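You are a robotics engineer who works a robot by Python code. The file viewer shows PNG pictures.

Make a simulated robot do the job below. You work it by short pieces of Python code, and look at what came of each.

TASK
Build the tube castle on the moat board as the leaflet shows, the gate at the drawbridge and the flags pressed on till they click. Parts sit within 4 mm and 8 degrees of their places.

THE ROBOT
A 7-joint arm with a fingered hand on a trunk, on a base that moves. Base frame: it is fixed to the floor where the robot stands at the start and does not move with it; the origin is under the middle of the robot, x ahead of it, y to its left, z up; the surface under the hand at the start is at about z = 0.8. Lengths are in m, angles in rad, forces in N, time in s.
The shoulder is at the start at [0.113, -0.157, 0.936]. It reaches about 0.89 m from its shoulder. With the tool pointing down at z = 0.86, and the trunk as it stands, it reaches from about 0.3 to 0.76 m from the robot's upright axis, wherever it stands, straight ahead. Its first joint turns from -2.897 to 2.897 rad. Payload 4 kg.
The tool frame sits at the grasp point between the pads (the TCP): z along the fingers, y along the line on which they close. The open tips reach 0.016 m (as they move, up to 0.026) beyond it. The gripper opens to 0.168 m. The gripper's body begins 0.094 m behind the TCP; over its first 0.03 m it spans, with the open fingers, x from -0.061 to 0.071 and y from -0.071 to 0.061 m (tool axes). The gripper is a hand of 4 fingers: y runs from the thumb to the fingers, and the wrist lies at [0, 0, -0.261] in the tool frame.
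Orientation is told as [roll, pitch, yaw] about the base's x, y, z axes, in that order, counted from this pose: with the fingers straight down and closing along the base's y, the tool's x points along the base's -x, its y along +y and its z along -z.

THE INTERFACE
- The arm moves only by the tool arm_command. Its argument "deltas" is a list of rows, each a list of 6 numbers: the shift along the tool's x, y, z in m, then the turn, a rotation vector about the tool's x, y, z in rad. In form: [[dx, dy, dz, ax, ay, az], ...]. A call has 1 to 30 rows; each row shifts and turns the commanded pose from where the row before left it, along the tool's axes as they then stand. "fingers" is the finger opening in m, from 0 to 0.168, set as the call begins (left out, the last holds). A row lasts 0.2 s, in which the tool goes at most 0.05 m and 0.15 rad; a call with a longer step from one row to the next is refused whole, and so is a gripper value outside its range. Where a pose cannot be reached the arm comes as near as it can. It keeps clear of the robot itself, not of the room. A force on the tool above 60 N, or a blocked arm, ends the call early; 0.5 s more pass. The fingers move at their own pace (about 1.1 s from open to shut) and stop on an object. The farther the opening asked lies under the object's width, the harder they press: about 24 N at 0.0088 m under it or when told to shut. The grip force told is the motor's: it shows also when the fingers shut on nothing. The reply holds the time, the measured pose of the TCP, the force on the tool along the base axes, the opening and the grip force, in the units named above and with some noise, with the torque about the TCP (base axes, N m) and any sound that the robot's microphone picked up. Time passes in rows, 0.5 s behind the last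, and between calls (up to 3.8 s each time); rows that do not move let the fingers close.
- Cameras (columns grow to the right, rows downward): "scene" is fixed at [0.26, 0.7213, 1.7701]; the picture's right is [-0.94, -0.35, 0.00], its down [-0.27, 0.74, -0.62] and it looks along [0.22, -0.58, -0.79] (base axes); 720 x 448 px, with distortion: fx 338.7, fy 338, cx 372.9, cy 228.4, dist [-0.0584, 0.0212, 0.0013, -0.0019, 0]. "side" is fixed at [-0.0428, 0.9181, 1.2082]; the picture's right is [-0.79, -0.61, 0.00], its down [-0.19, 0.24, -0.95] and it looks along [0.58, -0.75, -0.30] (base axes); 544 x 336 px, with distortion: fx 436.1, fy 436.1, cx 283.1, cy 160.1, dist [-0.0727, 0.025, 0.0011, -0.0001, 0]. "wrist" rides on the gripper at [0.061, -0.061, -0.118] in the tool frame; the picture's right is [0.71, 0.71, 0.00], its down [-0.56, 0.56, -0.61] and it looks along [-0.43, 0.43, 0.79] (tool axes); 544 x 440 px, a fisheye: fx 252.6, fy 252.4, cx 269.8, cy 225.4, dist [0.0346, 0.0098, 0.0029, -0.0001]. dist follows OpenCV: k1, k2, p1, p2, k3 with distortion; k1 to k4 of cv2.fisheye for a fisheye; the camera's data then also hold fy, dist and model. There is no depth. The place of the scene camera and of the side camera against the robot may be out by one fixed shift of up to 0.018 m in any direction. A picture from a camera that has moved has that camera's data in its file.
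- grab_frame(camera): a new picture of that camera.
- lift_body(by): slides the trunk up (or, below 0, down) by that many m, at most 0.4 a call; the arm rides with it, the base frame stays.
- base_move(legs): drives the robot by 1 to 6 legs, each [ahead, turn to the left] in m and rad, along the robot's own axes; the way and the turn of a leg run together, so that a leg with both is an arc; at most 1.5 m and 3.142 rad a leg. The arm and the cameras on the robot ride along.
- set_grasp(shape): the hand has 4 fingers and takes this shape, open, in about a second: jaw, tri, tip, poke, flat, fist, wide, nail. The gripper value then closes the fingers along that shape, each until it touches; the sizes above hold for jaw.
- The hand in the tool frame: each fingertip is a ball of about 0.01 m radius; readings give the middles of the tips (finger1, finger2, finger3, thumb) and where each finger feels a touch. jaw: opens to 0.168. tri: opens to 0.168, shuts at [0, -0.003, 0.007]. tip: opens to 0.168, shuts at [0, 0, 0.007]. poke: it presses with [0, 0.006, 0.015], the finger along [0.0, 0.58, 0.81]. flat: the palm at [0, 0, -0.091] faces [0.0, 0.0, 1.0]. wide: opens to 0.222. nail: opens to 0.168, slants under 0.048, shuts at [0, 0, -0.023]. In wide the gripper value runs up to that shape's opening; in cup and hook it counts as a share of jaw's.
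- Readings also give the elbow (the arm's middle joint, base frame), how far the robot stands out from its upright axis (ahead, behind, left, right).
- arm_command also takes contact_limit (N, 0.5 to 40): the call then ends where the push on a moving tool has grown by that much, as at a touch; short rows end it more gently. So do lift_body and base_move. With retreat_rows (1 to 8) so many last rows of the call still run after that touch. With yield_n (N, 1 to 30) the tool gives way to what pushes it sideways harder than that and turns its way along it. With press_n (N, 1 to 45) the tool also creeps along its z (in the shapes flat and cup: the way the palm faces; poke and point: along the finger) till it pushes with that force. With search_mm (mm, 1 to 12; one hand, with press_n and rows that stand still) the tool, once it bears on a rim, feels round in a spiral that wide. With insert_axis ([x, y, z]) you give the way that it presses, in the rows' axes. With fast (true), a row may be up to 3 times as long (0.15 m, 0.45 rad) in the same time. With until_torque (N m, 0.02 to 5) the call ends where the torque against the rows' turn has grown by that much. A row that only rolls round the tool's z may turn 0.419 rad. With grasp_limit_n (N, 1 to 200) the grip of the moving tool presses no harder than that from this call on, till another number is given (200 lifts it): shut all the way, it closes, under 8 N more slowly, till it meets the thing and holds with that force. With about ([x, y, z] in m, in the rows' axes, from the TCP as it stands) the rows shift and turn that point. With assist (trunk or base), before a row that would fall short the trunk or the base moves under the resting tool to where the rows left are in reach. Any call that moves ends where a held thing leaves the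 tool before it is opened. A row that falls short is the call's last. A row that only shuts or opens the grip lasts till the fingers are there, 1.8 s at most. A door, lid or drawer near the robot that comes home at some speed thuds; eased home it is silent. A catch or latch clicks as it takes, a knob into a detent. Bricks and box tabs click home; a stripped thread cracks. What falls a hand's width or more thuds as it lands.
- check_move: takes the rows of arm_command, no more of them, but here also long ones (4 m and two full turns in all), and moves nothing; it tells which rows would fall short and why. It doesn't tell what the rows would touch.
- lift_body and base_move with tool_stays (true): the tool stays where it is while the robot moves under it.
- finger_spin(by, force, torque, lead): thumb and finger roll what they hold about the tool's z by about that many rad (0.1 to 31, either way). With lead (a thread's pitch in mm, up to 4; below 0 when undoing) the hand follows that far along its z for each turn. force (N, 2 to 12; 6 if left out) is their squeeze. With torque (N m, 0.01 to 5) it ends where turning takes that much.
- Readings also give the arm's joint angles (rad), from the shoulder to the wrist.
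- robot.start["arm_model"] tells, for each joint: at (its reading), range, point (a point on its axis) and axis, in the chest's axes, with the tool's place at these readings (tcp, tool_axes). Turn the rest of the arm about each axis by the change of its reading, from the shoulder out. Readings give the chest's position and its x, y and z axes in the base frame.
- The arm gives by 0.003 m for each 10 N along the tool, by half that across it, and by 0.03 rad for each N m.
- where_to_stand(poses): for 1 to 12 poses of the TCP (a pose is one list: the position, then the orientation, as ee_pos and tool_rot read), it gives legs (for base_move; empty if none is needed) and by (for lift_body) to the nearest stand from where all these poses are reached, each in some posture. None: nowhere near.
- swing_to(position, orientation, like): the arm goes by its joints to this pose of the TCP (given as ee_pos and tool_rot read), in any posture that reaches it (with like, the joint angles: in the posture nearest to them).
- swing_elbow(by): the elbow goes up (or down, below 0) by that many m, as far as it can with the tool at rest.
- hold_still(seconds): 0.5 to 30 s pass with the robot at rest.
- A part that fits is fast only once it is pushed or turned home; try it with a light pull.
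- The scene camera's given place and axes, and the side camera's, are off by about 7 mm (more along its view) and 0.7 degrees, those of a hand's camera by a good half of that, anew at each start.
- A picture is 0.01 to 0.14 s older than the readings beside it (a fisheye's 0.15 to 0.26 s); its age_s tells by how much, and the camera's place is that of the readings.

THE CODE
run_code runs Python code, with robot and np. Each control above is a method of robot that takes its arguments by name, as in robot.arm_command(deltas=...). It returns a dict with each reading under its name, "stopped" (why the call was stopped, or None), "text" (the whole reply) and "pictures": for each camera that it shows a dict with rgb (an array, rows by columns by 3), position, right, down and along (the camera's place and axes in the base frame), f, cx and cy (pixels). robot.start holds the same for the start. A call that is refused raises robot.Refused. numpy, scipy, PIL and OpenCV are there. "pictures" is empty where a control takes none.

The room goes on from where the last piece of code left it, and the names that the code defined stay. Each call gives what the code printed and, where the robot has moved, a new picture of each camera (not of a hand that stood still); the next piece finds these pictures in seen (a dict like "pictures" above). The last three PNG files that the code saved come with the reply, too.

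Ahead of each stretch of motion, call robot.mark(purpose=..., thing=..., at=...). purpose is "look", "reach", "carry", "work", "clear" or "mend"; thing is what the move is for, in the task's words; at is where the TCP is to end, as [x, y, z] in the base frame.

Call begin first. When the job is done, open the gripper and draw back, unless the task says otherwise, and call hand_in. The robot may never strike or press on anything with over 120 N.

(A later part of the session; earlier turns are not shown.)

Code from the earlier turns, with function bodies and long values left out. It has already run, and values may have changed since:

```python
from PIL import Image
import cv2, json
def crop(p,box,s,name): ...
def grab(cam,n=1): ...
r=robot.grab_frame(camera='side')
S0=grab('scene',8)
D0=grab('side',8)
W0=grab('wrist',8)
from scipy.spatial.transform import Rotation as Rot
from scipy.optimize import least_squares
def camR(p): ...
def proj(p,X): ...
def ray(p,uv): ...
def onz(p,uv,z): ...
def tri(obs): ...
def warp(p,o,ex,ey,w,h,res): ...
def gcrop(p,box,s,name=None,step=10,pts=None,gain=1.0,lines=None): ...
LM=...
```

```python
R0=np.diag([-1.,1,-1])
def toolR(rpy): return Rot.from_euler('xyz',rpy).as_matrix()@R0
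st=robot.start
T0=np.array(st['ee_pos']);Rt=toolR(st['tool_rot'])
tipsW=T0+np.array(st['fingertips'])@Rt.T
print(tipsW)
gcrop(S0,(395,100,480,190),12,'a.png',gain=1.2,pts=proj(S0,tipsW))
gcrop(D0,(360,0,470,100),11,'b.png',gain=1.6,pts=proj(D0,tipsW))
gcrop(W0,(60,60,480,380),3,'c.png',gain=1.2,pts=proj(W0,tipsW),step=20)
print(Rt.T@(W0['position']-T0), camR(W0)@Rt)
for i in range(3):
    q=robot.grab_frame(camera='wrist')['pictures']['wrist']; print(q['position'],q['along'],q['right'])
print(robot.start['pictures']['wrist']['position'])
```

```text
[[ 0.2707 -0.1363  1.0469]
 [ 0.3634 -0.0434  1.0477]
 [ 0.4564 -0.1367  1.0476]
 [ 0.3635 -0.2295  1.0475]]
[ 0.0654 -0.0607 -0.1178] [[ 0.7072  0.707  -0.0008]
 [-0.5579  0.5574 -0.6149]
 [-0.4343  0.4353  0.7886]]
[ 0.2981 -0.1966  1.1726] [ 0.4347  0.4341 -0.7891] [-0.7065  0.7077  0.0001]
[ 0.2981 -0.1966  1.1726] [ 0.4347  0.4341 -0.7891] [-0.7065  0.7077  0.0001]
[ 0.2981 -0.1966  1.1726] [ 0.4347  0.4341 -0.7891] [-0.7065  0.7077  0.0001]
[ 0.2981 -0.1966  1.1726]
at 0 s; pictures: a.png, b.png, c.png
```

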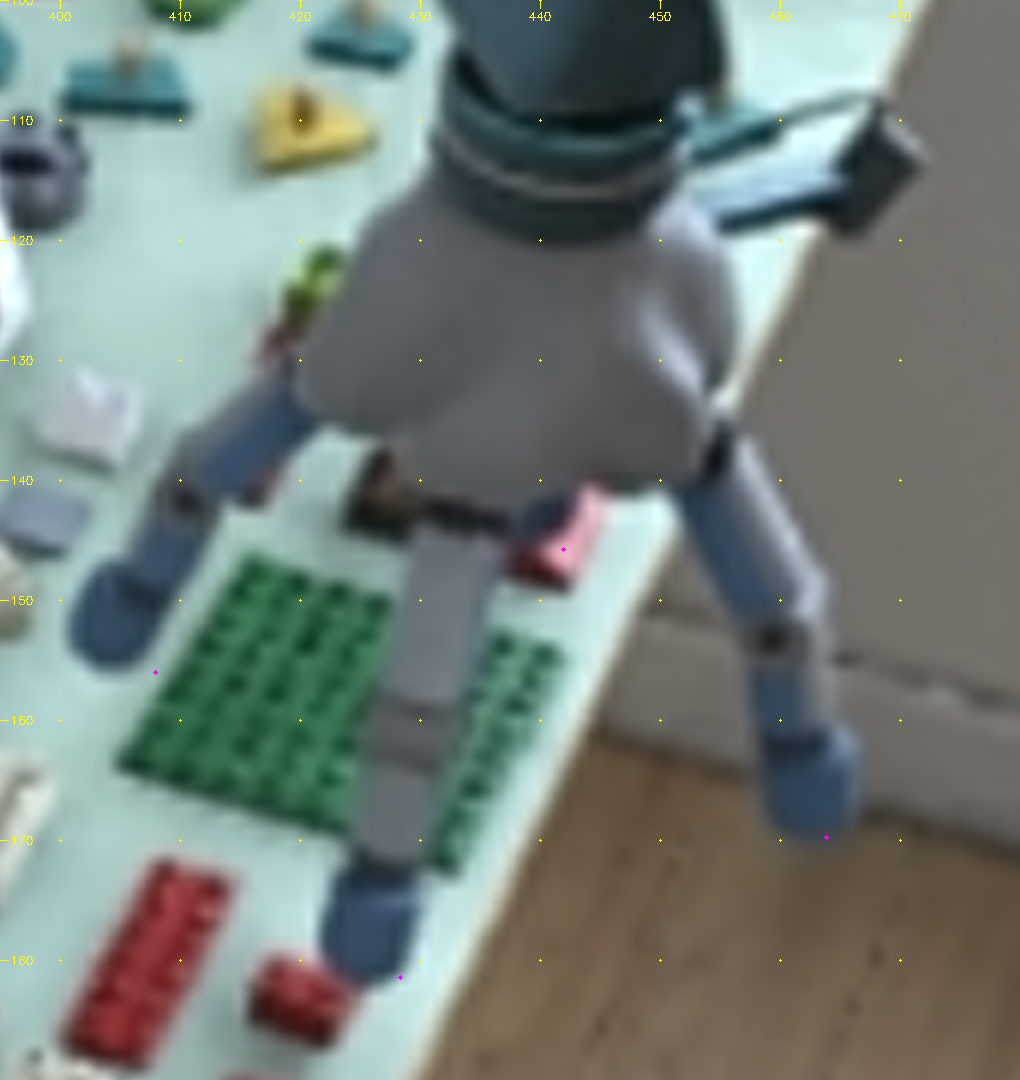

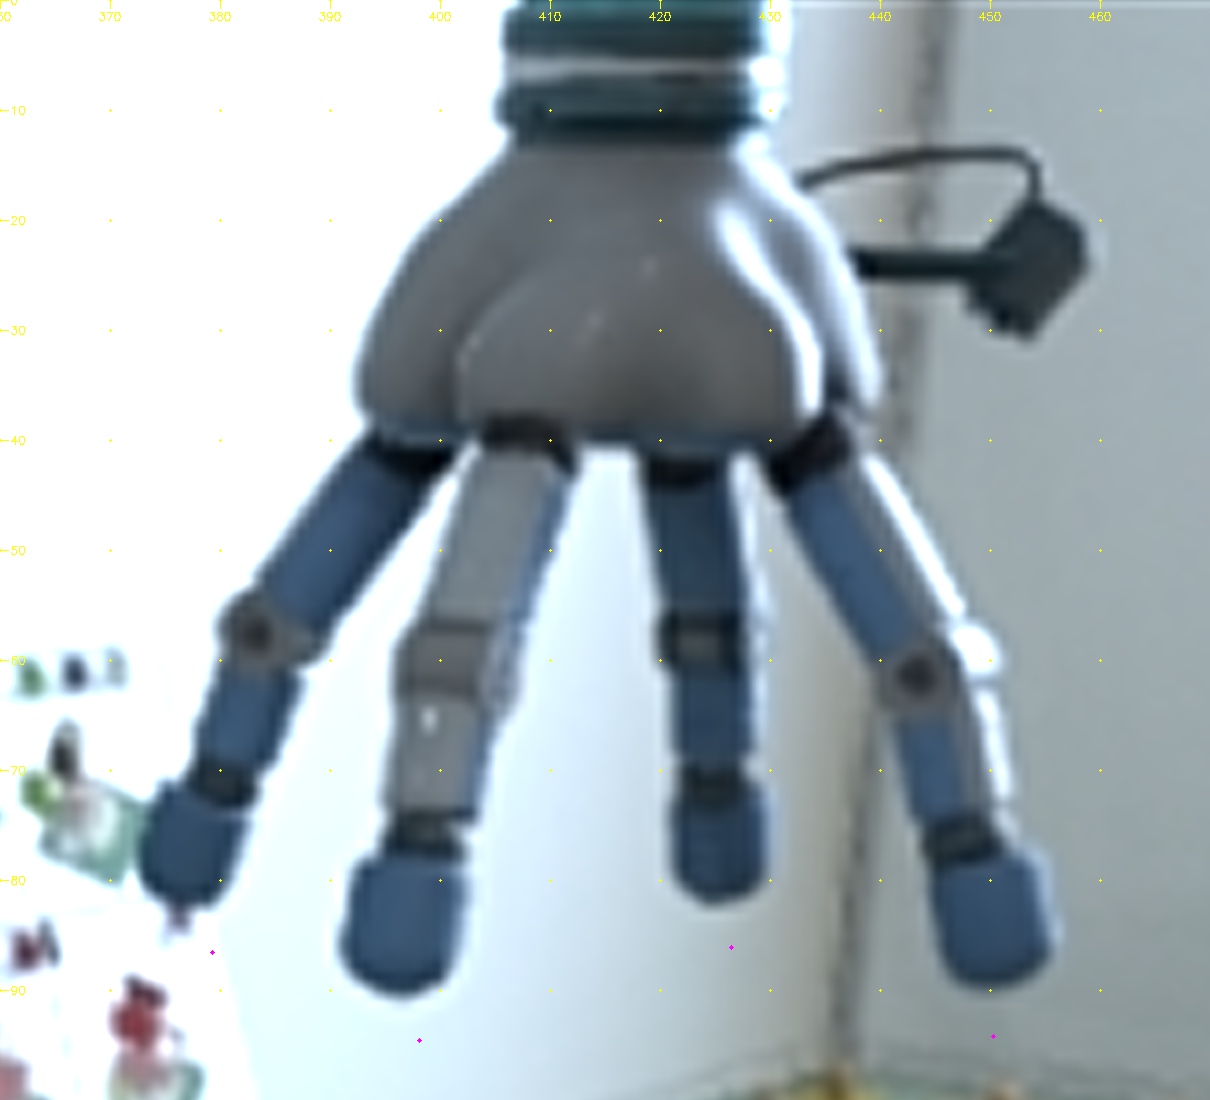

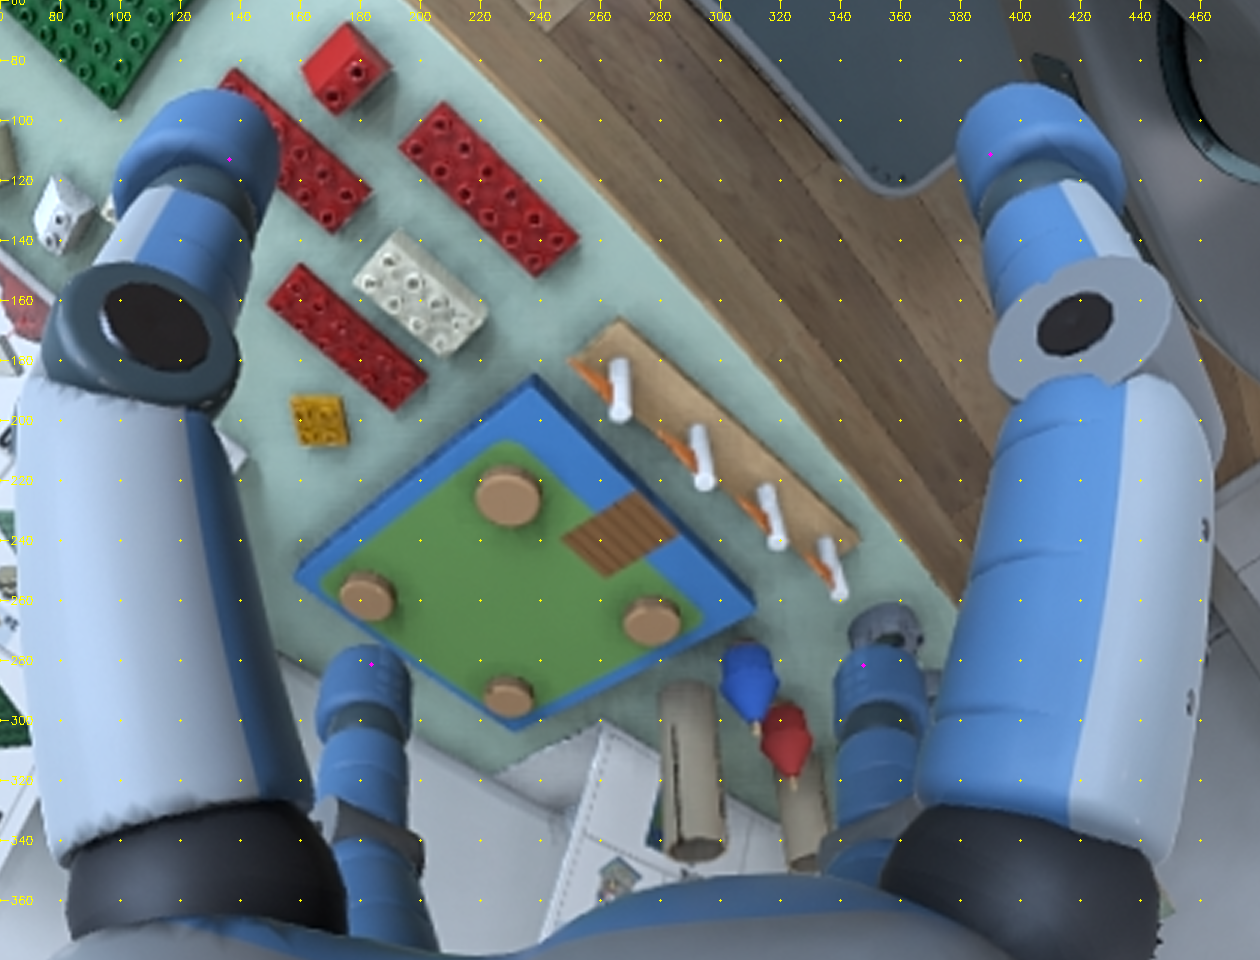

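```python
def adj(p,d):
    # d: dx,dy,dz (base), rotvec (base)
    q=dict(p); R=Rot.from_rotvec(d[3:]).as_matrix(); M=camR(p)@R.T
    q['position']=p['position']+d[:3]; q['right'],q['down'],q['along']=M; return q
LM.update({'green':[(323.5,289.6),(228.3,184),None],'yellow':[(311.2,311.2),(200.6,194),None],
'tA':[(323.0,234),(252.7,136.7),(292.5,343)],'tB':[(301.5,279.8),(204.3,167.7),None],'tC':[(276.2,314.2),(152.3,167.8),None],
'r1':[(365.7,280.7),(295,206.3),None],'r2':[(348.7,304.2),(259.5,219.7),None],'r3':[(335.4,335.5),(223.3,239.2),None],
'r4':[(397,113.5),(393.5,118),None],
'rackFL':[(303.2,404.3),(131.5,295.3),None],'rackBLt':[(280.5,388),(110.7,265.5),None],
'gpBL':[(405,163.5),(390,147.3),(97.5,95.5)],'lfR':[(313.5,245.3),(241,182),(261,299.5)],'fsFL':[(387.8,261.2),(334.5,199.8),(347,240)],
})
names=list(LM)
X0=np.array([tri([(c,u) for c,u in zip((S0,D0,W0),LM[k]) if u])[0] for k in names])
tipobs_S={0:(452.6,165.6),1:(425.8,177.6),2:(404.5,151.8)}
tipobs_D={0:(450,84.5),1:(396.5,85),2:(377.4,77.5),3:(425.3,77.3)}
tipc=T0+np.array([[.0945,0,.004],[0,.0945,.004],[-.0945,0,.004],[0,-.0945,.004]])@Rt.T
def res(x):
    sh=x[18:21]
    cs=[adj(c,x[6*i:6*i+6]+np.r_[sh*(i<2),0,0,0]) for i,c in enumerate((S0,D0,W0))]
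    X=x[21:].reshape(-1,3); r=[]
    for k,Xk in zip(names,X):
        for c,u in zip(cs,LM[k]):
            if u: r+=list((proj(c,Xk)[0]-u)/0.5)
    for i,u in tipobs_S.items(): r+=list((proj(cs[0],tipc[i])[0]-u)/1.5)
    for i,u in tipobs_D.items(): r+=list((proj(cs[1],tipc[i])[0]-u)/1.5)
    for i,(a,b) in enumerate([(.006,.009),(.006,.009),(.003,.005)]):
        r+=list(x[6*i:6*i+3]/a)+list(x[6*i+3:6*i+6]/b)
    r+=list(sh/.01)
    for grp in (['pFR','pFL','pBR','pBL'],['cFR','cFL','cBR','cBL'],['f1','f2','f3','f4'],['blue','red','green','yellow'],['r1','r2','r3'],['tA','tC']):
        z=X[[names.index(g) for g in grp],2]; r+=list((z-z.mean())/.0005)
    return np.array(r)
sol=least_squares(res,np.r_[np.zeros(21),X0.ravel()],loss='soft_l1')
x=sol.x; print(x[:21].reshape(-1,3),sol.cost)
S0c,D0c,W0c=[adj(c,x[6*i:6*i+6]+np.r_[x[18:21]*(i<2),0,0,0]) for i,c in enumerate((S0,D0,W0))]
XL=dict(zip(names,x[21:].reshape(-1,3)))
for k in names: print(k,XL[k],[np.round(proj(c,XL[k])[0]-u,1) for c,u in zip((S0c,D0c,W0c),LM[k]) if u])
```

```text
[[-0.0027 -0.0001  0.0004]
 [ 0.0003  0.0027  0.0009]
 [ 0.0004  0.0011 -0.0027]
 [ 0.0065  0.003  -0.0003]
 [-0.0004  0.0005 -0.0013]
 [-0.0023  0.0028 -0.0012]
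 [-0.0069  0.0029 -0.0073]] 16.64857550256319
pFR [ 0.5374 -0.0569  0.8275] [array([ 0. , -0.1]), array([0.3, 0.7]), array([-0.1,  0.2])]
pFL [0.5521 0.0785 0.8274] [array([0. , 0.1]), array([0.2, 0. ]), array([-0.1,  0.2])]
pBR [ 0.673  -0.0714  0.8274] [array([-0.1,  0. ]), array([0.4, 0.1]), array([-0.1,  0.3])]
pBL [0.6874 0.0646 0.8275] [array([-0.1,  0.1]), array([ 0. , -0.1])]
cFR [ 0.4765 -0.0924  0.8164] [array([-0. , -0.1]), array([ 0., -0.])]
cFL [0.4996 0.1265 0.8164] [array([0.1, 0.1]), array([ 0.1, -0.1]), array([-0.1,  0.3])]
cBR [ 0.7068 -0.118   0.8165] [array([-0.1,  0.7]), array([-0.1, -0.1])]
cBL [0.7298 0.1018 0.8164] [array([-0.1, -0.1]), array([0., 0.]), array([ 0.1, -0.1])]
f1 [ 0.4367 -0.064   0.857 ] [array([-0.2,  0.1]), array([ 0.1, -0.2]), array([0., 0.])]
f2 [ 0.4353 -0.0043  0.8571] [array([-0.1,  0. ]), array([-0.1, -0.1]), array([ 0. , -0.1])]
f3 [0.4341 0.0561 0.8571] [array([ 0. , -0.1]), array([-0. ,  0.1]), array([-0., -0.])]
f4 [0.4329 0.1165 0.8571] [array([ 0. , -0.1]), array([0.1, 0.2]), array([-0. ,  0.1])]
blue [0.5424 0.1705 0.8772] [array([-0.3, -0. ]), array([ 0. , -0.1]), array([ 0.1, -0.2])]
red [0.5691 0.2511 0.8771] [array([0.2, 0.3]), array([-0.1, -0.2]), array([-0.1, -0. ])]
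green [0.5472 0.3352 0.8771] [array([-0.1,  0.1]), array([ 0.1, -0.2])]
yellow [0.5504 0.4078 0.8772] [array([-0. , -0.1]), array([-0. ,  0.2])]
tA [0.613  0.1851 0.9338] [array([ 0.1, -0.6]), array([-0.2,  0. ]), array([0.2, 0. ])]
tB [0.6137 0.3382 0.8988] [array([-0.1,  0.1]), array([ 0.1, -0. ])]
tC [0.6125 0.4677 0.9339] [array([ 0.2, -0.2]), array([-0.2,  0.2])]
r1 [0.4556 0.2306 0.8148] [array([ 0.3, -0.2]), array([-0.2,  0.2])]
r2 [0.4743 0.3251 0.8147] [array([0.3, 0.1]), array([-0.1, -0.2])]
r3 [0.4725 0.4282 0.8148] [array([ 0.1, -0.1]), array([-0.1,  0.1])]
r4 [ 0.6426 -0.684   0.8215] [array([ 0.9, -0.1]), array([-0.5,  0.1])]
rackFL [0.4786 0.6209 0.7981] [array([ 0.2, -0.1]), array([-0.1,  0. ])]
rackBLt [0.548  0.6102 0.8187] [array([-0.2,  0.1]), array([ 0.1, -0. ])]
gpBL [ 0.5101 -0.3696  0.7975] [array([-0.3, -0.2]), array([-0. , -0.1]), array([ 0.1, -0.1])]
lfR [0.6823 0.1565 0.7972] [array([-0.4,  0.2]), array([ 0. , -0.6]), array([ 0.1, -0.6])]
fsFL [0.4151 0.1344 0.8085] [array([-0. ,  0.2]), array([ 0. , -0.2]), array([-0. , -0.1])]
at 0 s; pictures: none, as the robot has not moved
```

```python
ZT=0.7975
Wl={'w1Bt':[(296.5,340.5),(164,209.5)],'w1Ft':[(332.5,362.5),(199.5,231.5)],'w2Bt':[(288.8,350.8),(146.7,215.5)],'w2Ft':[(326,374),(181.5,238)],
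'w3Bt':[(281,362),(128.7,221.5)],'w3Ft':[(318,386),(162,245.5)],'w4Bt':[(272.5,372.5),(109.7,226)],'w4Ft':[(310.5,398.5),(142,251.5)],
'lfTR':[(270.3,177.3),(211,65)],'lfTL':[(161.7,298),(35,83.5)],'lf2TR':[(379,64.3),(371.5,50.5)],'lf2BL':[(359.5,182.3),(324,151.5)],'lf2BR':[(398,127),(389.5,126)],'lf2TL':[(331,117),(303,56)]}
for k,v in Wl.items(): print(k,*tri(list(zip((S0c,D0c),v))))
print('t4 base front',onz(D0c,(452.6,131.5),ZT)); print('t4 top',onz(D0c,(454.3,105),0.8988))
print('edge',onz(S0c,[(322,419),(384,283),(420,206),(472,98)],ZT))
print('wall',onz(S0c,[(422.5,52),(388,91),(328,170),(295,213)],ZT))
gcrop(S0,(400,160,640,430),5,'a.png',gain=1.3,step=20)
gcrop(D0,(400,60,544,336),4,'b.png',gain=1.7,step=20)
```

```text
w1Bt [0.5485 0.4966 0.8775] [0.6, 0.6]
w1Ft [0.4351 0.515  0.8778] [0.7, 0.7]
w2Bt [0.5551 0.5281 0.8757] [0.1, 0.1]
w2Ft [0.4388 0.5474 0.8788] [0.0, 0.0]
w3Bt [0.5601 0.5608 0.8753] [0.0, 0.0]
w3Ft [0.4451 0.5797 0.8778] [0.2, 0.2]
w4Bt [0.5666 0.5919 0.8771] [0.2, 0.2]
w4Ft [0.4487 0.6122 0.8809] [0.3, 0.3]
lfTR [0.778  0.1529 1.0875] [0.7, 0.7]
lfTL [0.8025 0.5748 1.0893] [0.4, 0.4]
lf2TR [ 0.7187 -0.6134  1.0846] [0.8, 0.8]
lf2BL [ 0.6474 -0.1873  0.8016] [1.6, 1.6]
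lf2BR [ 0.6123 -0.589   0.812 ] [1.0, 1.0]
lf2TL [ 0.7377 -0.1852  1.0888] [4.4, 4.4]
t4 base front [ 0.4117 -0.7113  0.7975]
t4 top [ 0.4149 -0.7053  0.8988]
edge [[ 0.4185  0.6352  0.7975]
 [ 0.4016  0.2097  0.7975]
 [ 0.3826 -0.1538  0.7975]
 [ 0.3281 -1.0035  0.7975]]
wall [[ 0.7167 -1.4364  0.7975]
 [ 0.768  -0.9054  0.7975]
 [ 0.7997 -0.2148  0.7975]
 [ 0.814   0.046   0.7975]]
at 0 s; pictures: a.png, b.png
```

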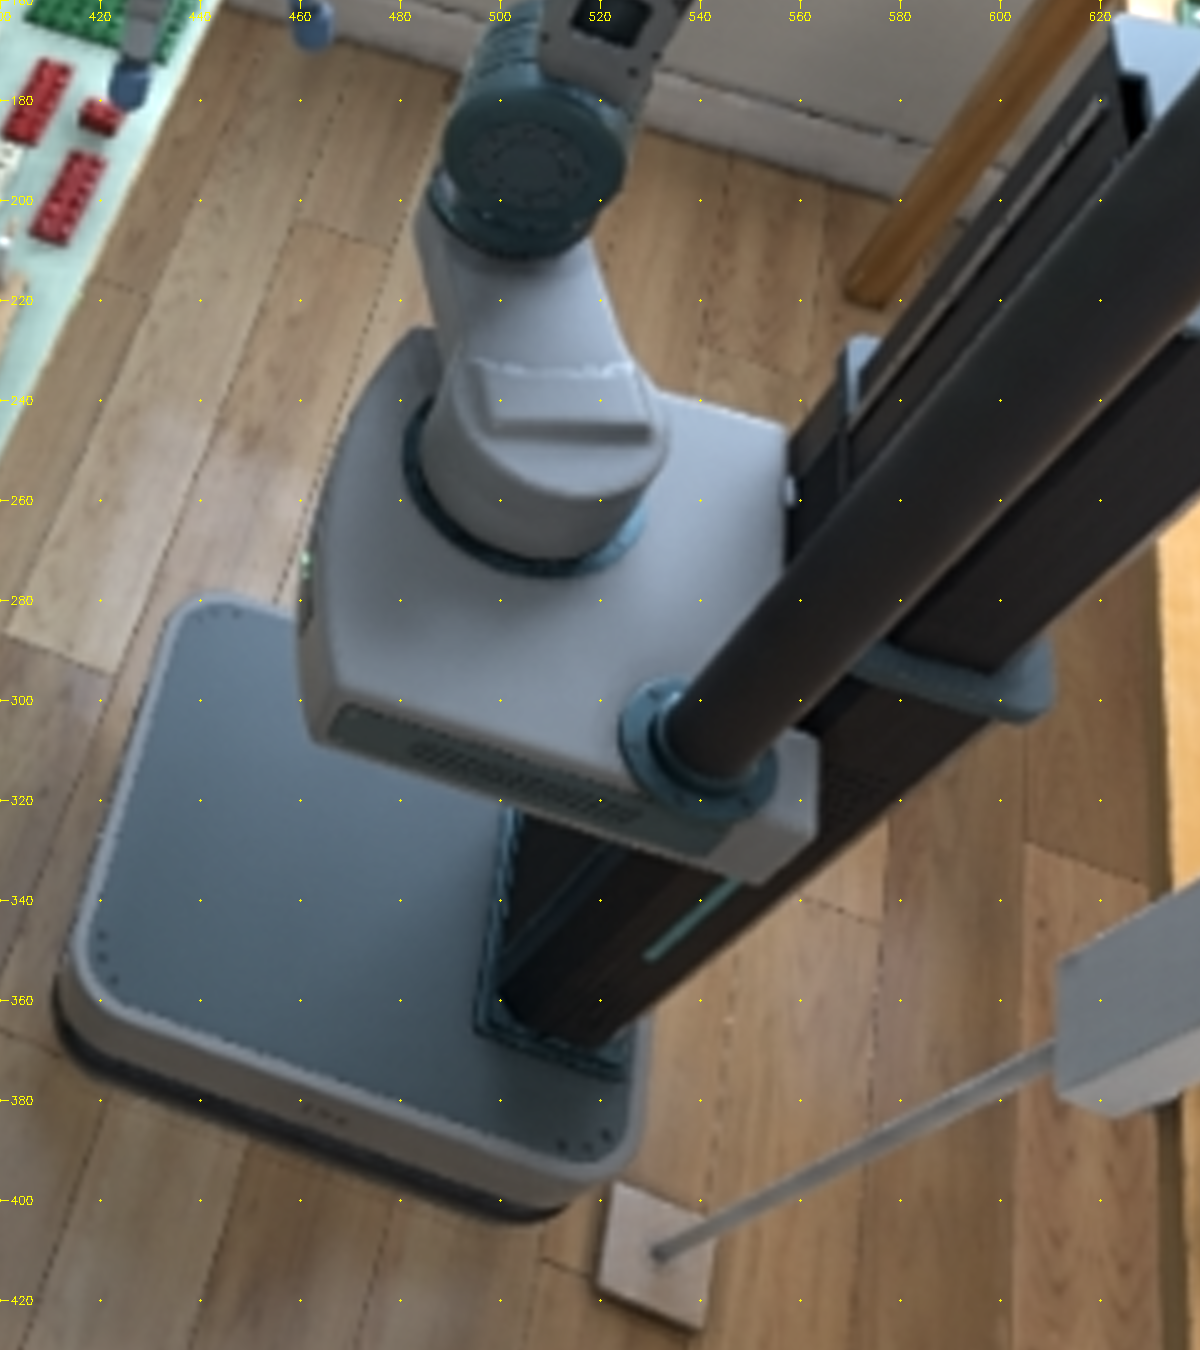

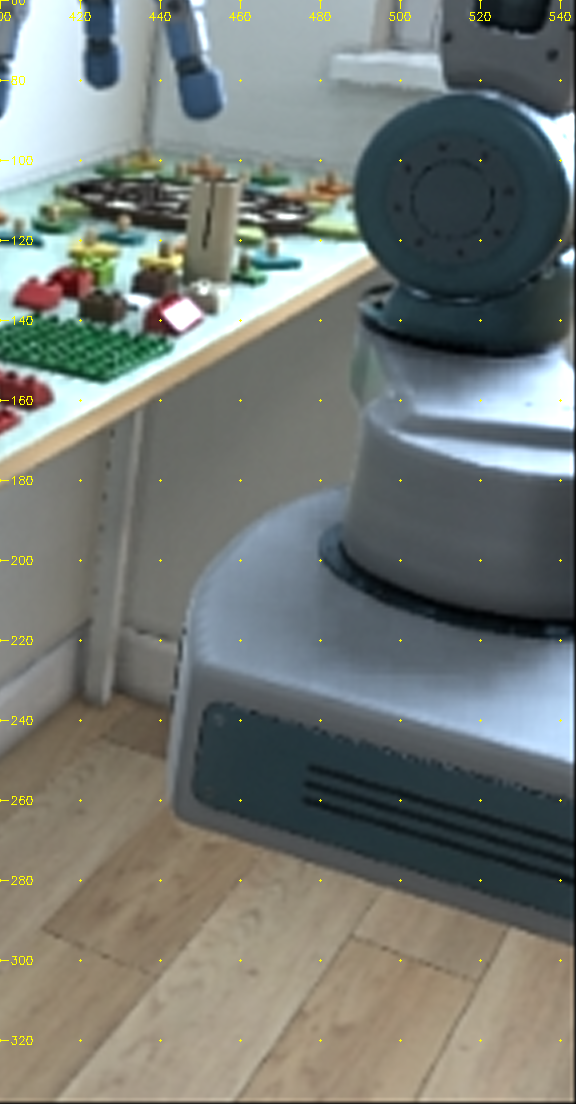

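```python
AM=st['arm_model']
def fk(q,chest=None):
    R=np.eye(3);t=np.zeros(3);pts=[]
    for i in range(7):
        ax=np.array(AM['axis'][i]);pt=np.array(AM['point'][i]);pts.append(R@pt+t)
        Ri=Rot.from_rotvec(ax/np.linalg.norm(ax)*(q[i]-AM['at'][i])).as_matrix()
        t=t+R@(pt-Ri@pt);R=R@Ri
    return R@np.array(AM['tcp'])+t,R@np.array(AM['tool_axes']).T,np.array(pts)
print('plat',tri([(S0c,(468,299)),(D0c,(448,230))]),tri([(S0c,(465,308.5)),(D0c,(445,265))]))
poses={'tA':[0.613,0.185,0.92],'tC':[0.6125,0.468,0.92],'t4':[0.42,-0.725,0.885],'w4':[0.508,0.602,0.87],'r4':[0.643,-0.684,0.815],'BL':[0.687,0.065,1.10],'BR':[0.673,-0.071,1.10],'f1':[0.436,-0.064,0.84]}
for k,v in poses.items():
    r=robot.where_to_stand(poses=[v+[0,0,0]]); print(k,r['text'])
print(robot.where_to_stand(poses=[v+[0,0,0] for v in poses.values()])['text'])
print(robot.where_to_stand(poses=[v+[0,0,0] for k,v in poses.items() if k!='r4'])['text'])
print(robot.where_to_stand(poses=[v+[0,0,0] for k,v in poses.items() if k not in('r4','t4')])['text'])
```

```text
plat (array([0.1413, 0.198 , 0.8428]), [0.7, 0.7]) (array([0.1372, 0.1946, 0.7718]), [2.6, 2.6])
tA legs: [[0.0, 0.464], [0.1677, 0.0], [0.0, -0.464]]
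by: 0.0
tC legs: [[0.0, 1.19], [0.4039, 0.0], [0.0, -1.19]]
by: 0.0
t4 legs: [[0.0, -0.785], [0.2121, 0.0], [0.0, 0.785]]
by: 0.0
w4 legs: [[0.0, 1.19], [0.4039, 0.0], [0.0, -1.19]]
by: 0.0
r4 legs: [[0.0, -0.983], [0.2704, 0.0], [0.0, 0.983]]
by: 0.0
BL legs: [[0.0, 0.464], [0.1677, 0.0], [0.0, 0.059]]
by: 0.0
BR legs: [[0.15, 0.0], [0.0, 0.524]]
by: 0.0
f1 legs: []
by: 0.0
legs: None
by: None
legs: None
by: None
legs: [[0.0, 0.983], [0.2704, 0.0], [0.0, -0.459]]
by: 0.0
at 0 s; pictures: scene, wrist, side
```

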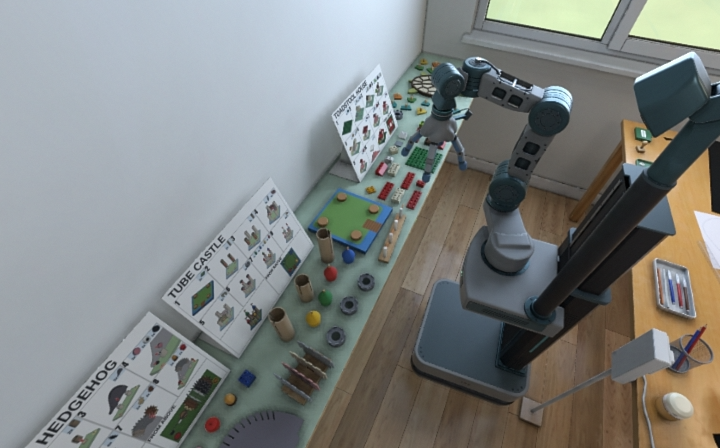

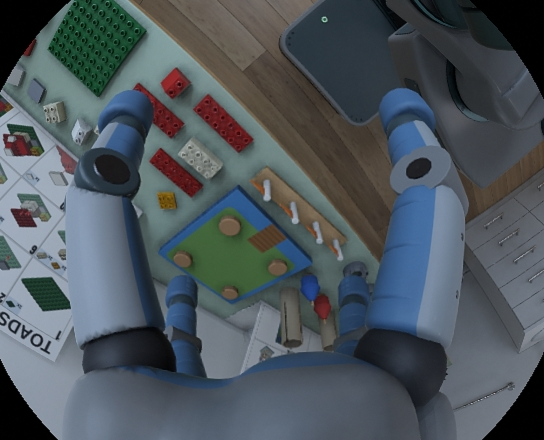

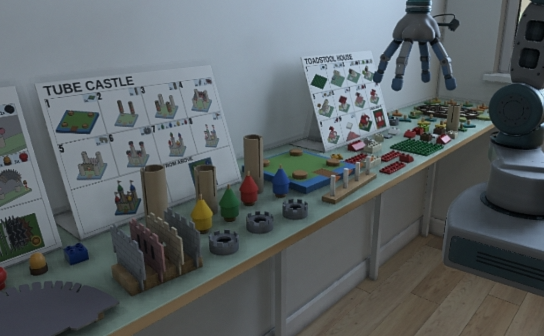

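```python
print('rails on floor',onz(D0c,[(372,281),(425,235),(278,335)],0.0))
print('cam foot',onz(S0c,(531,411),0.0),'desk leg',onz(S0c,(574,219),0.0))
a=gcrop(S0,(312,222,338,268),16,step=5,gain=1.4);b=gcrop(S0,(290,268,316,314),16,step=5,gain=1.4);c=gcrop(S0,(265,300,297,346),16,step=5,gain=1.4)
Image.fromarray(np.hstack([a,b,c])).save('a.png')
a=gcrop(D0,(238,130,268,200),12,step=5,gain=1.8);b=gcrop(D0,(190,158,220,228),12,step=5,gain=1.8);c=gcrop(D0,(136,158,172,228),12,step=5,gain=1.8);d=gcrop(D0,(440,90,468,160),12,step=5,gain=1.8)
Image.fromarray(np.hstack([a,b,c,d])).save('b.png')
# leaflet, rectified from the side camera
TL=np.array([0.8025,0.5748,1.0893]);TR=np.array([0.778,0.1529,1.0875]);BRr=XL['lfR']
ex=(TR-TL)/np.linalg.norm(TR-TL);ey=BRr-TR;ey-=ex*(ey@ex);H=np.linalg.norm(ey);ey/=H
LF=(TL,ex,ey,np.linalg.norm(TR-TL),H);print(LF)
im=warp(D0c,*LF,0.0003);Image.fromarray(np.clip(im*1.5,0,255).astype(np.uint8)).save('c.png')
```

```text
rails on floor [[ 0.7157 -0.7602  0.    ]
 [ 0.6831 -1.3723  0.    ]
 [ 0.8396 -0.1888  0.    ]]
cam foot [-0.3574  0.1927  0.    ] desk leg [-0.5467 -1.145   0.    ]
(array([0.8025, 0.5748, 1.0893]), array([-0.058 , -0.9983, -0.0043]), array([-0.3125,  0.0222, -0.9496]), np.float64(0.42261459984245686), np.float64(0.3056799856316257))
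at 0 s; pictures: a.png, b.png, c.png
```

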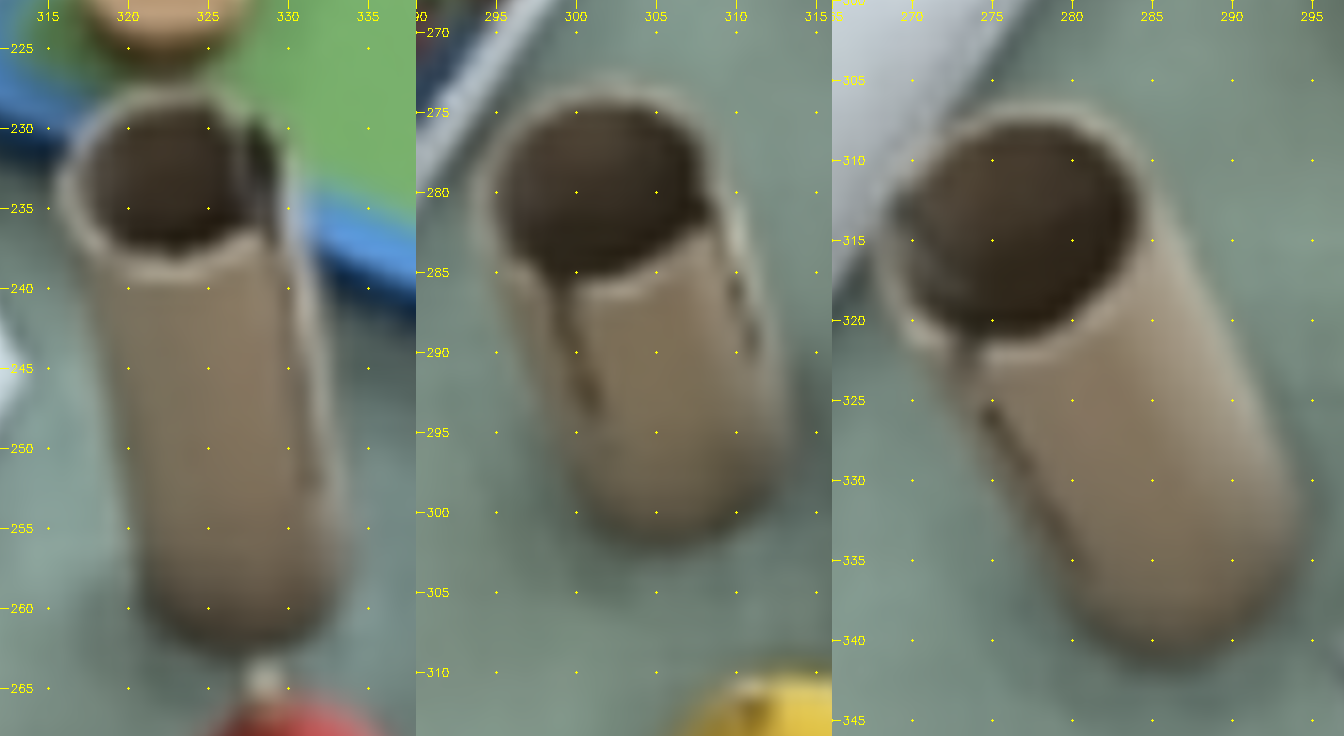

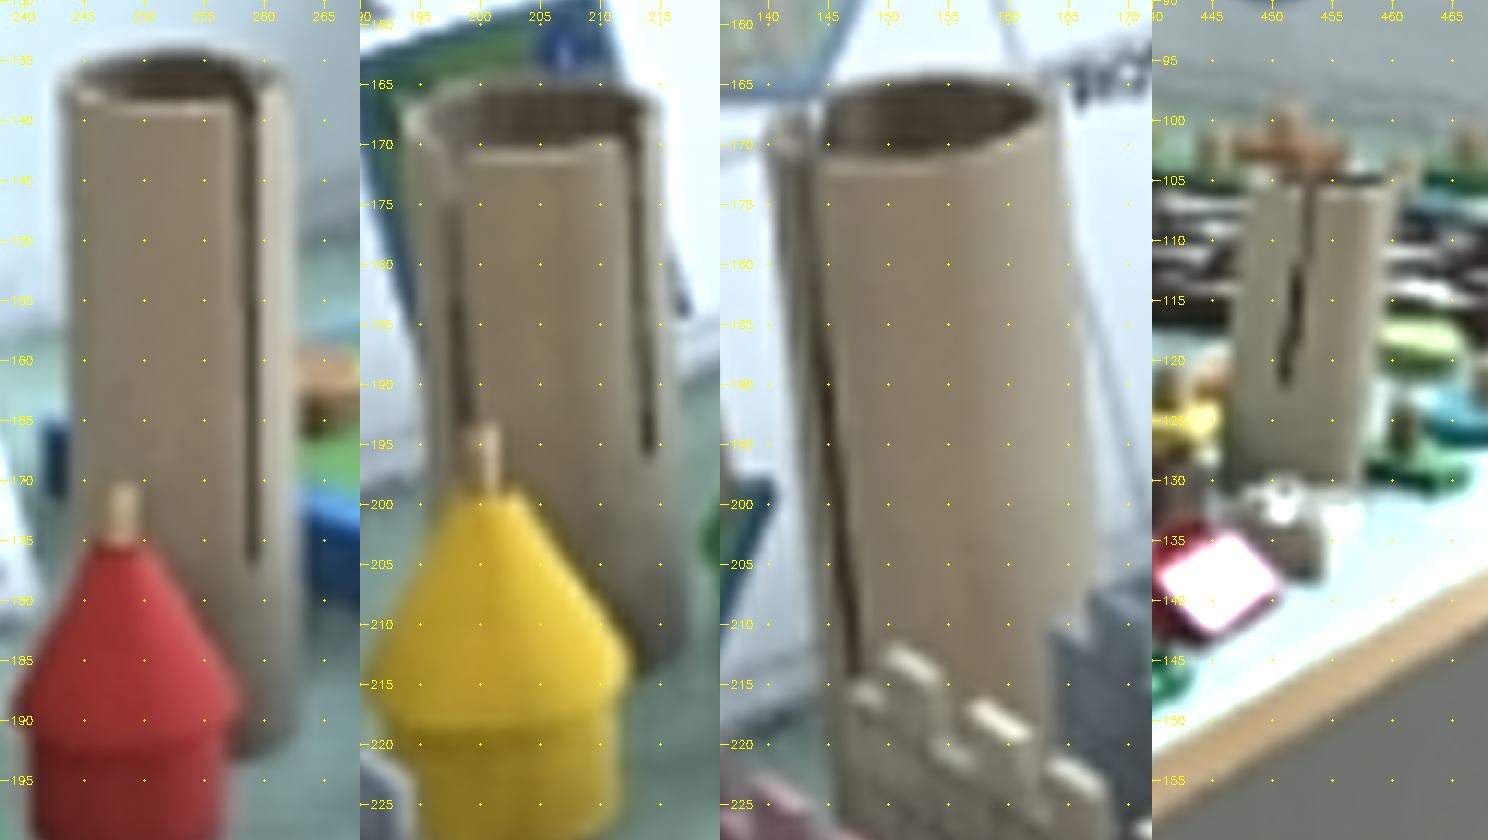

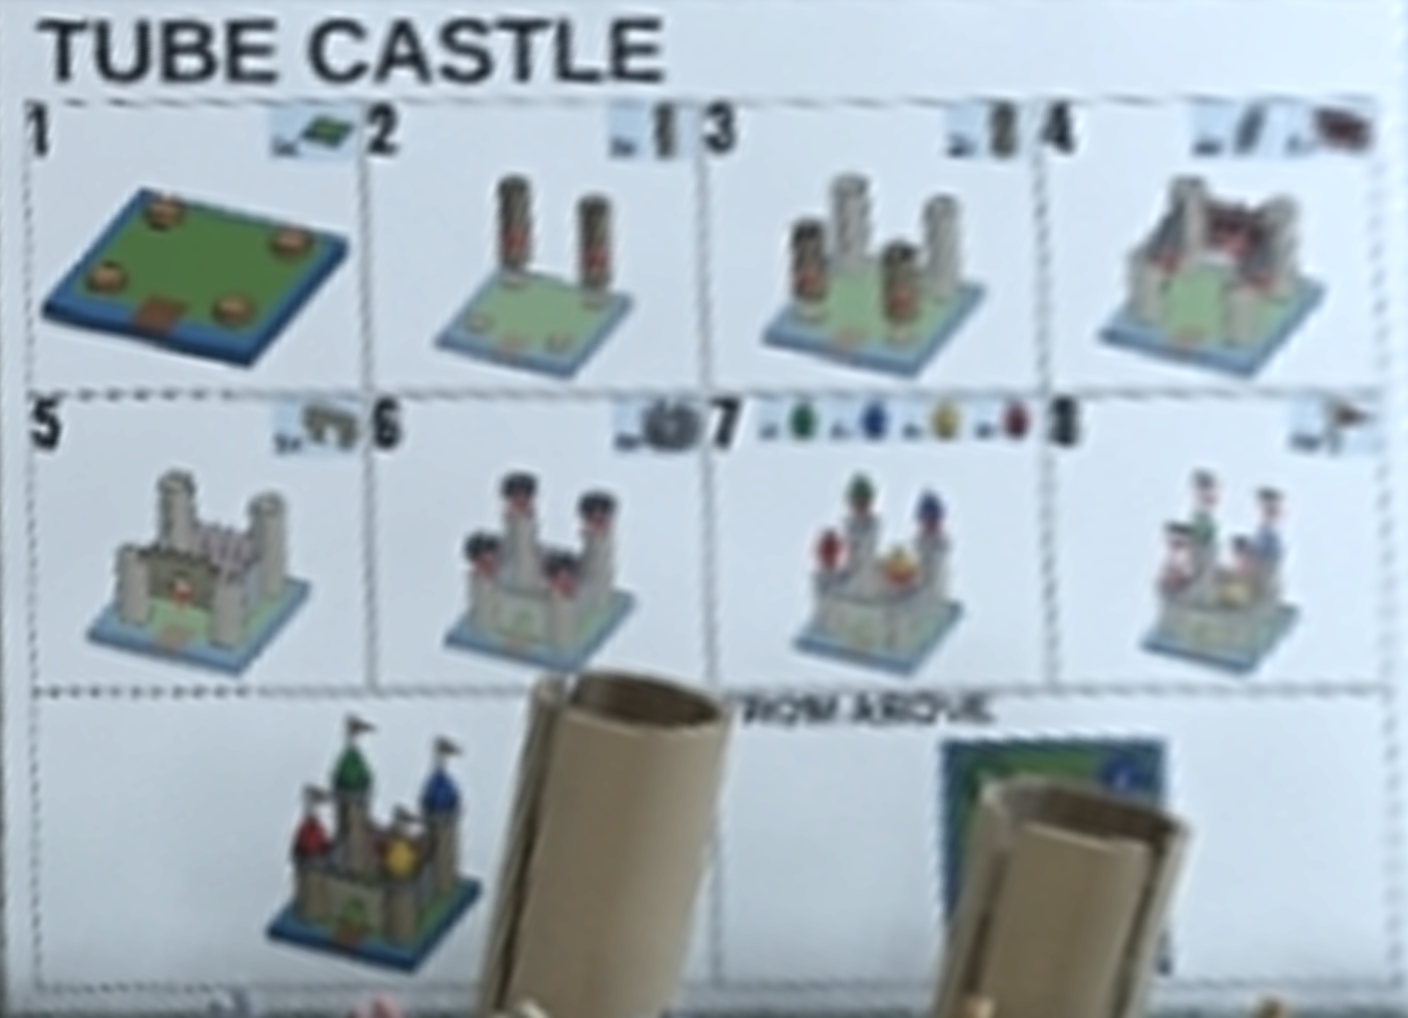

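```python
print('foot',onz(S0c,[(523,396),(543,404),(540,426),(519,417)],0.0))
LOG=[]
def show(r):
    global cur
    cur=r; LOG.append({k:v for k,v in r.items() if k!='pictures'})
    print(r['text']); return r
robot.mark(purpose='reach',thing='tall tube',at=[0.613,0.185,0.915])
show(robot.lift_body(by=0.07))
r=show(robot.base_move(legs=[[0.05,0],[0.09*1.515,1.515]]))
```

```text
foot [[-0.314   0.1377  0.    ]
 [-0.4098  0.1418  0.    ]
 [-0.4032  0.2436  0.    ]
 [-0.3058  0.2381  0.    ]]
t: 1.4
ee_pos: [0.3631, -0.1354, 1.1241]
tool_rot: [-0.001, 0.0, -0.001]
wrist_force: [0.3, -0.3, -0.4]
ft_torque: [0.04, 0.01, -0.01]
gripper_width: 0.168
gripper_force: 0.1
shape: jaw
fingertips: [[0.0929, -0.0003, 0.0078], [0.0003, 0.0927, 0.0069], [-0.0928, -0.0005, 0.0071], [0.0, -0.0934, 0.0073]]
joint angles: [1.253, -1.147, -0.218, 1.789, -0.716, 1.571, -0.962]
elbow: [0.09, -0.1542, 1.3509]
trunk travel left (down, up): [-0.57, 0.02]
robot x, y, heading: [0.0021, 0.0009, 0.001]
stands out: [0.467, 0.255, 0.267, 0.267]
chest position: [0.001, -0.0014, 1.0864]
chest axes: [[1.0, 0.0, 0.0001], [0.0, 1.0, 0.0002], [-0.0001, -0.0002, 1.0]]
t: 6.0
ee_pos: [0.294, 0.4381, 1.1241]
tool_rot: [-0.001, -0.001, 1.516]
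wrist_force: [0.1, -0.1, 0.0]
ft_torque: [-0.02, 0.04, 0.03]
gripper_width: 0.168
gripper_force: 0.1
shape: jaw
fingertips: [[0.0929, -0.0003, 0.0078], [0.0003, 0.0927, 0.0069], [-0.0928, -0.0005, 0.0071], [0.0, -0.0934, 0.0073]]
joint angles: [1.246, -1.138, -0.223, 1.796, -0.712, 1.569, -0.967]
elbow: [0.2978, 0.1639, 1.3516]
trunk travel left (down, up): [-0.57, 0.02]
robot x, y, heading: [0.1403, 0.0854, 1.518]
stands out: [0.467, 0.255, 0.267, 0.267]
chest position: [0.1384, 0.0849, 1.0855]
chest axes: [[0.054, 0.9985, -0.0002], [-0.9985, 0.054, 0.0001], [0.0001, 0.0002, 1.0]]
at 6 s; pictures: scene, wrist, side
```

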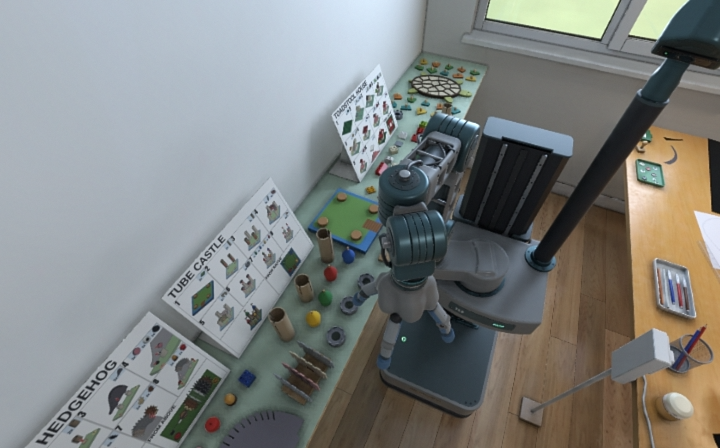

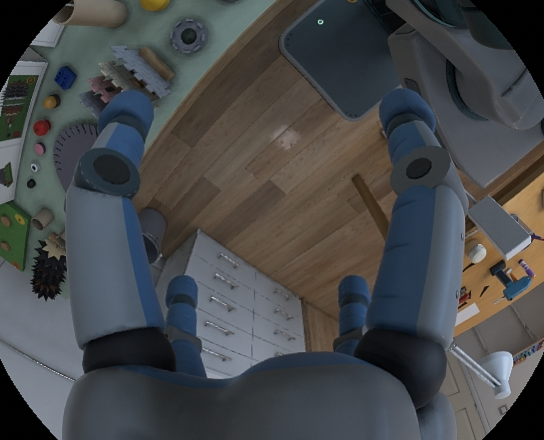

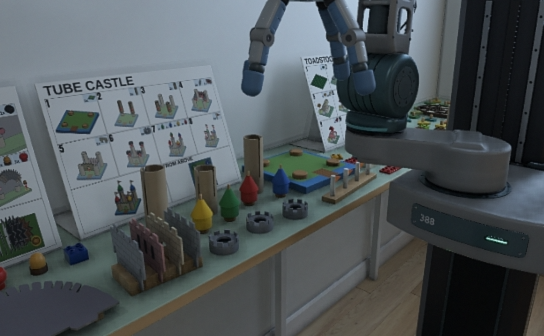

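```python
def pose(r=None):
    r=r or cur; return np.array(r['ee_pos'],float),toolR(r['tool_rot'])
def yawof(r=None): return (r or cur)['tool_rot'][2]
def Ry(yawdeg): return toolR([0,0,np.radians(yawdeg)])
def smoothpath(P,rad):
    P=[np.array(p,float) for p in P]; out=[P[0]]
    for i in range(1,len(P)-1):
        a,b,c=P[i-1],P[i],P[i+1]; la=np.linalg.norm(a-b);lc=np.linalg.norm(c-b)
        if la<1e-6 or lc<1e-6: continue
        ri=rad[i-1] if hasattr(rad,'__len__') else rad
        ra=min(ri,la*(0.5 if i>1 else 0.95));rc=min(ri,lc*(0.5 if i<len(P)-2 else 0.95))
        A=b+(a-b)*ra/la;C=b+(c-b)*rc/lc
        for t in np.linspace(0,1,16): out.append((1-t)**2*A+2*t*(1-t)*b+t*t*C)
    out.append(P[-1]); return np.array(out)
def plan(way,yaw=None,step=0.04,rad=0.04,turn=(0,1),Rend=None,astep=0.135,ease=True,start=None):
    p0,Rs=start or pose()
    y0=np.arctan2(-Rs[0,1],Rs[1,1])
    if yaw is None and Rend is None: yaw=np.degrees(y0)
    if Rend is None: Rend=Ry(yaw)
    y1=np.arctan2(-Rend[0,1],Rend[1,1])
    dy=(y1-y0+np.pi)%(2*np.pi)-np.pi
    if yaw is not None and abs(np.radians(yaw)-y0)<2*np.pi*0.99: dy=np.radians(yaw)-y0
    rest=Rot.from_matrix((Rot.from_rotvec([0,0,dy]).as_matrix()@Rs).T@Rend).as_rotvec()
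    C=smoothpath([p0]+list(way),rad); s=np.r_[0,np.cumsum(np.linalg.norm(np.diff(C,axis=0),axis=1))]; L=max(s[-1],1e-9)
    u=np.linspace(0,1,801); pos=np.stack([np.interp(u*L,s,C[:,k]) for k in range(3)],1)
    f=np.clip((u-turn[0])/(turn[1]-turn[0]),0,1)
    cost=np.r_[0,np.cumsum(np.maximum(L/800/step,np.diff(f)*np.hypot(dy,np.linalg.norm(rest))/astep))]
    n=max(1,int(np.ceil(cost[-1])))
    w=np.ones(n)
    if ease and n>=2: w=np.r_[0.5,np.ones(n-1),0.5]
    if len(w)>30: raise ValueError('too many rows %d'%len(w))
    c=np.cumsum(w)/w.sum()*cost[-1]; uu=np.interp(c,cost,u)
    rows=[];pp,RR=p0,Rs
    for k in uu:
        p=np.array([np.interp(k*L,s,C[:,j]) for j in range(3)]); fk_=np.interp(k,u,f)
        R=Rot.from_rotvec([0,0,dy*fk_]).as_matrix()@Rs@Rot.from_rotvec(rest*fk_).as_matrix()
        rows.append([float(v) for v in np.r_[RR.T@(p-pp),Rot.from_matrix(RR.T@R).as_rotvec()]]); pp,RR=p,R
    return rows
def brief(r):
    global cur
    cur=r; LOG.append({k:v for k,v in r.items() if k!='pictures'})
    known=('stopped','text','t','ee_pos','tool_rot','wrist_force','ft_torque','gripper_width','gripper_force','shape','fingertips','joint angles','elbow','trunk travel left (down, up)','robot x, y, heading','stands out','chest position','chest axes','pictures')
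    print('t',r['t'],'pos',r['ee_pos'],'rot',r['tool_rot'],'(%.1f)'%np.degrees(r['tool_rot'][2]),'F',r['wrist_force'],'T',r['ft_torque'],'w',r['gripper_width'],r['gripper_force'],'q',r['joint angles'],'STOP:' ,r['stopped'])
    for line in r['text'].split('\n'):
        if not any(line.startswith(k+':') for k in known): print('   ',line)
    return r
def go(way,yaw=None,step=0.04,rad=0.04,turn=(0,1),Rend=None,astep=0.135,ease=True,extra=0,**kw):
    rows=plan(way,yaw,step,rad,turn,Rend,astep,ease)+[[0]*6]*extra
    return brief(robot.arm_command(deltas=rows,**kw))
def chk(way,yaw=None,**k): print(robot.check_move(deltas=plan(way,yaw,**k))['text'])
V={}
def snap(name,n=4):
    q=grab('wrist',n); q['tcp'],q['Rt']=pose(); q['tips']=np.array(cur['fingertips']); V[name]=q; return q
cur=r; snap('v0')
S1=grab('scene',8)
chk([[0.50,0.27,1.08],[0.613,0.185,0.99],[0.613,0.185,0.915]],-57,turn=(0,0.8))
go([[0.49,0.28,1.07]],-5)
snap('v1')
gcrop(V['v1'],(0,0,544,440),2.6,'a.png',step=0,gain=1.2)
```

```text
every row is in reach
fingertips at the last pose, as now bent (base frame): [[0.562, 0.263, 0.908], [0.69, 0.235, 0.908], [0.663, 0.106, 0.908], [0.534, 0.134, 0.909]]
t 9.2 pos [0.4907, 0.2793, 1.0701] rot [-0.004, 0.004, -0.092] (-5.3) F [0.0, -0.3, -0.4] T [0.04, -0.05, -0.01] w 0.168 0.2 q [1.152, -0.021, -0.447, 2.166, 0.021, 1.426, -1.115] STOP: None
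    joints allow a turn about the tool's z of: [4.538, -2.269]
at 9 s; pictures: scene, wrist, side, a.png
```

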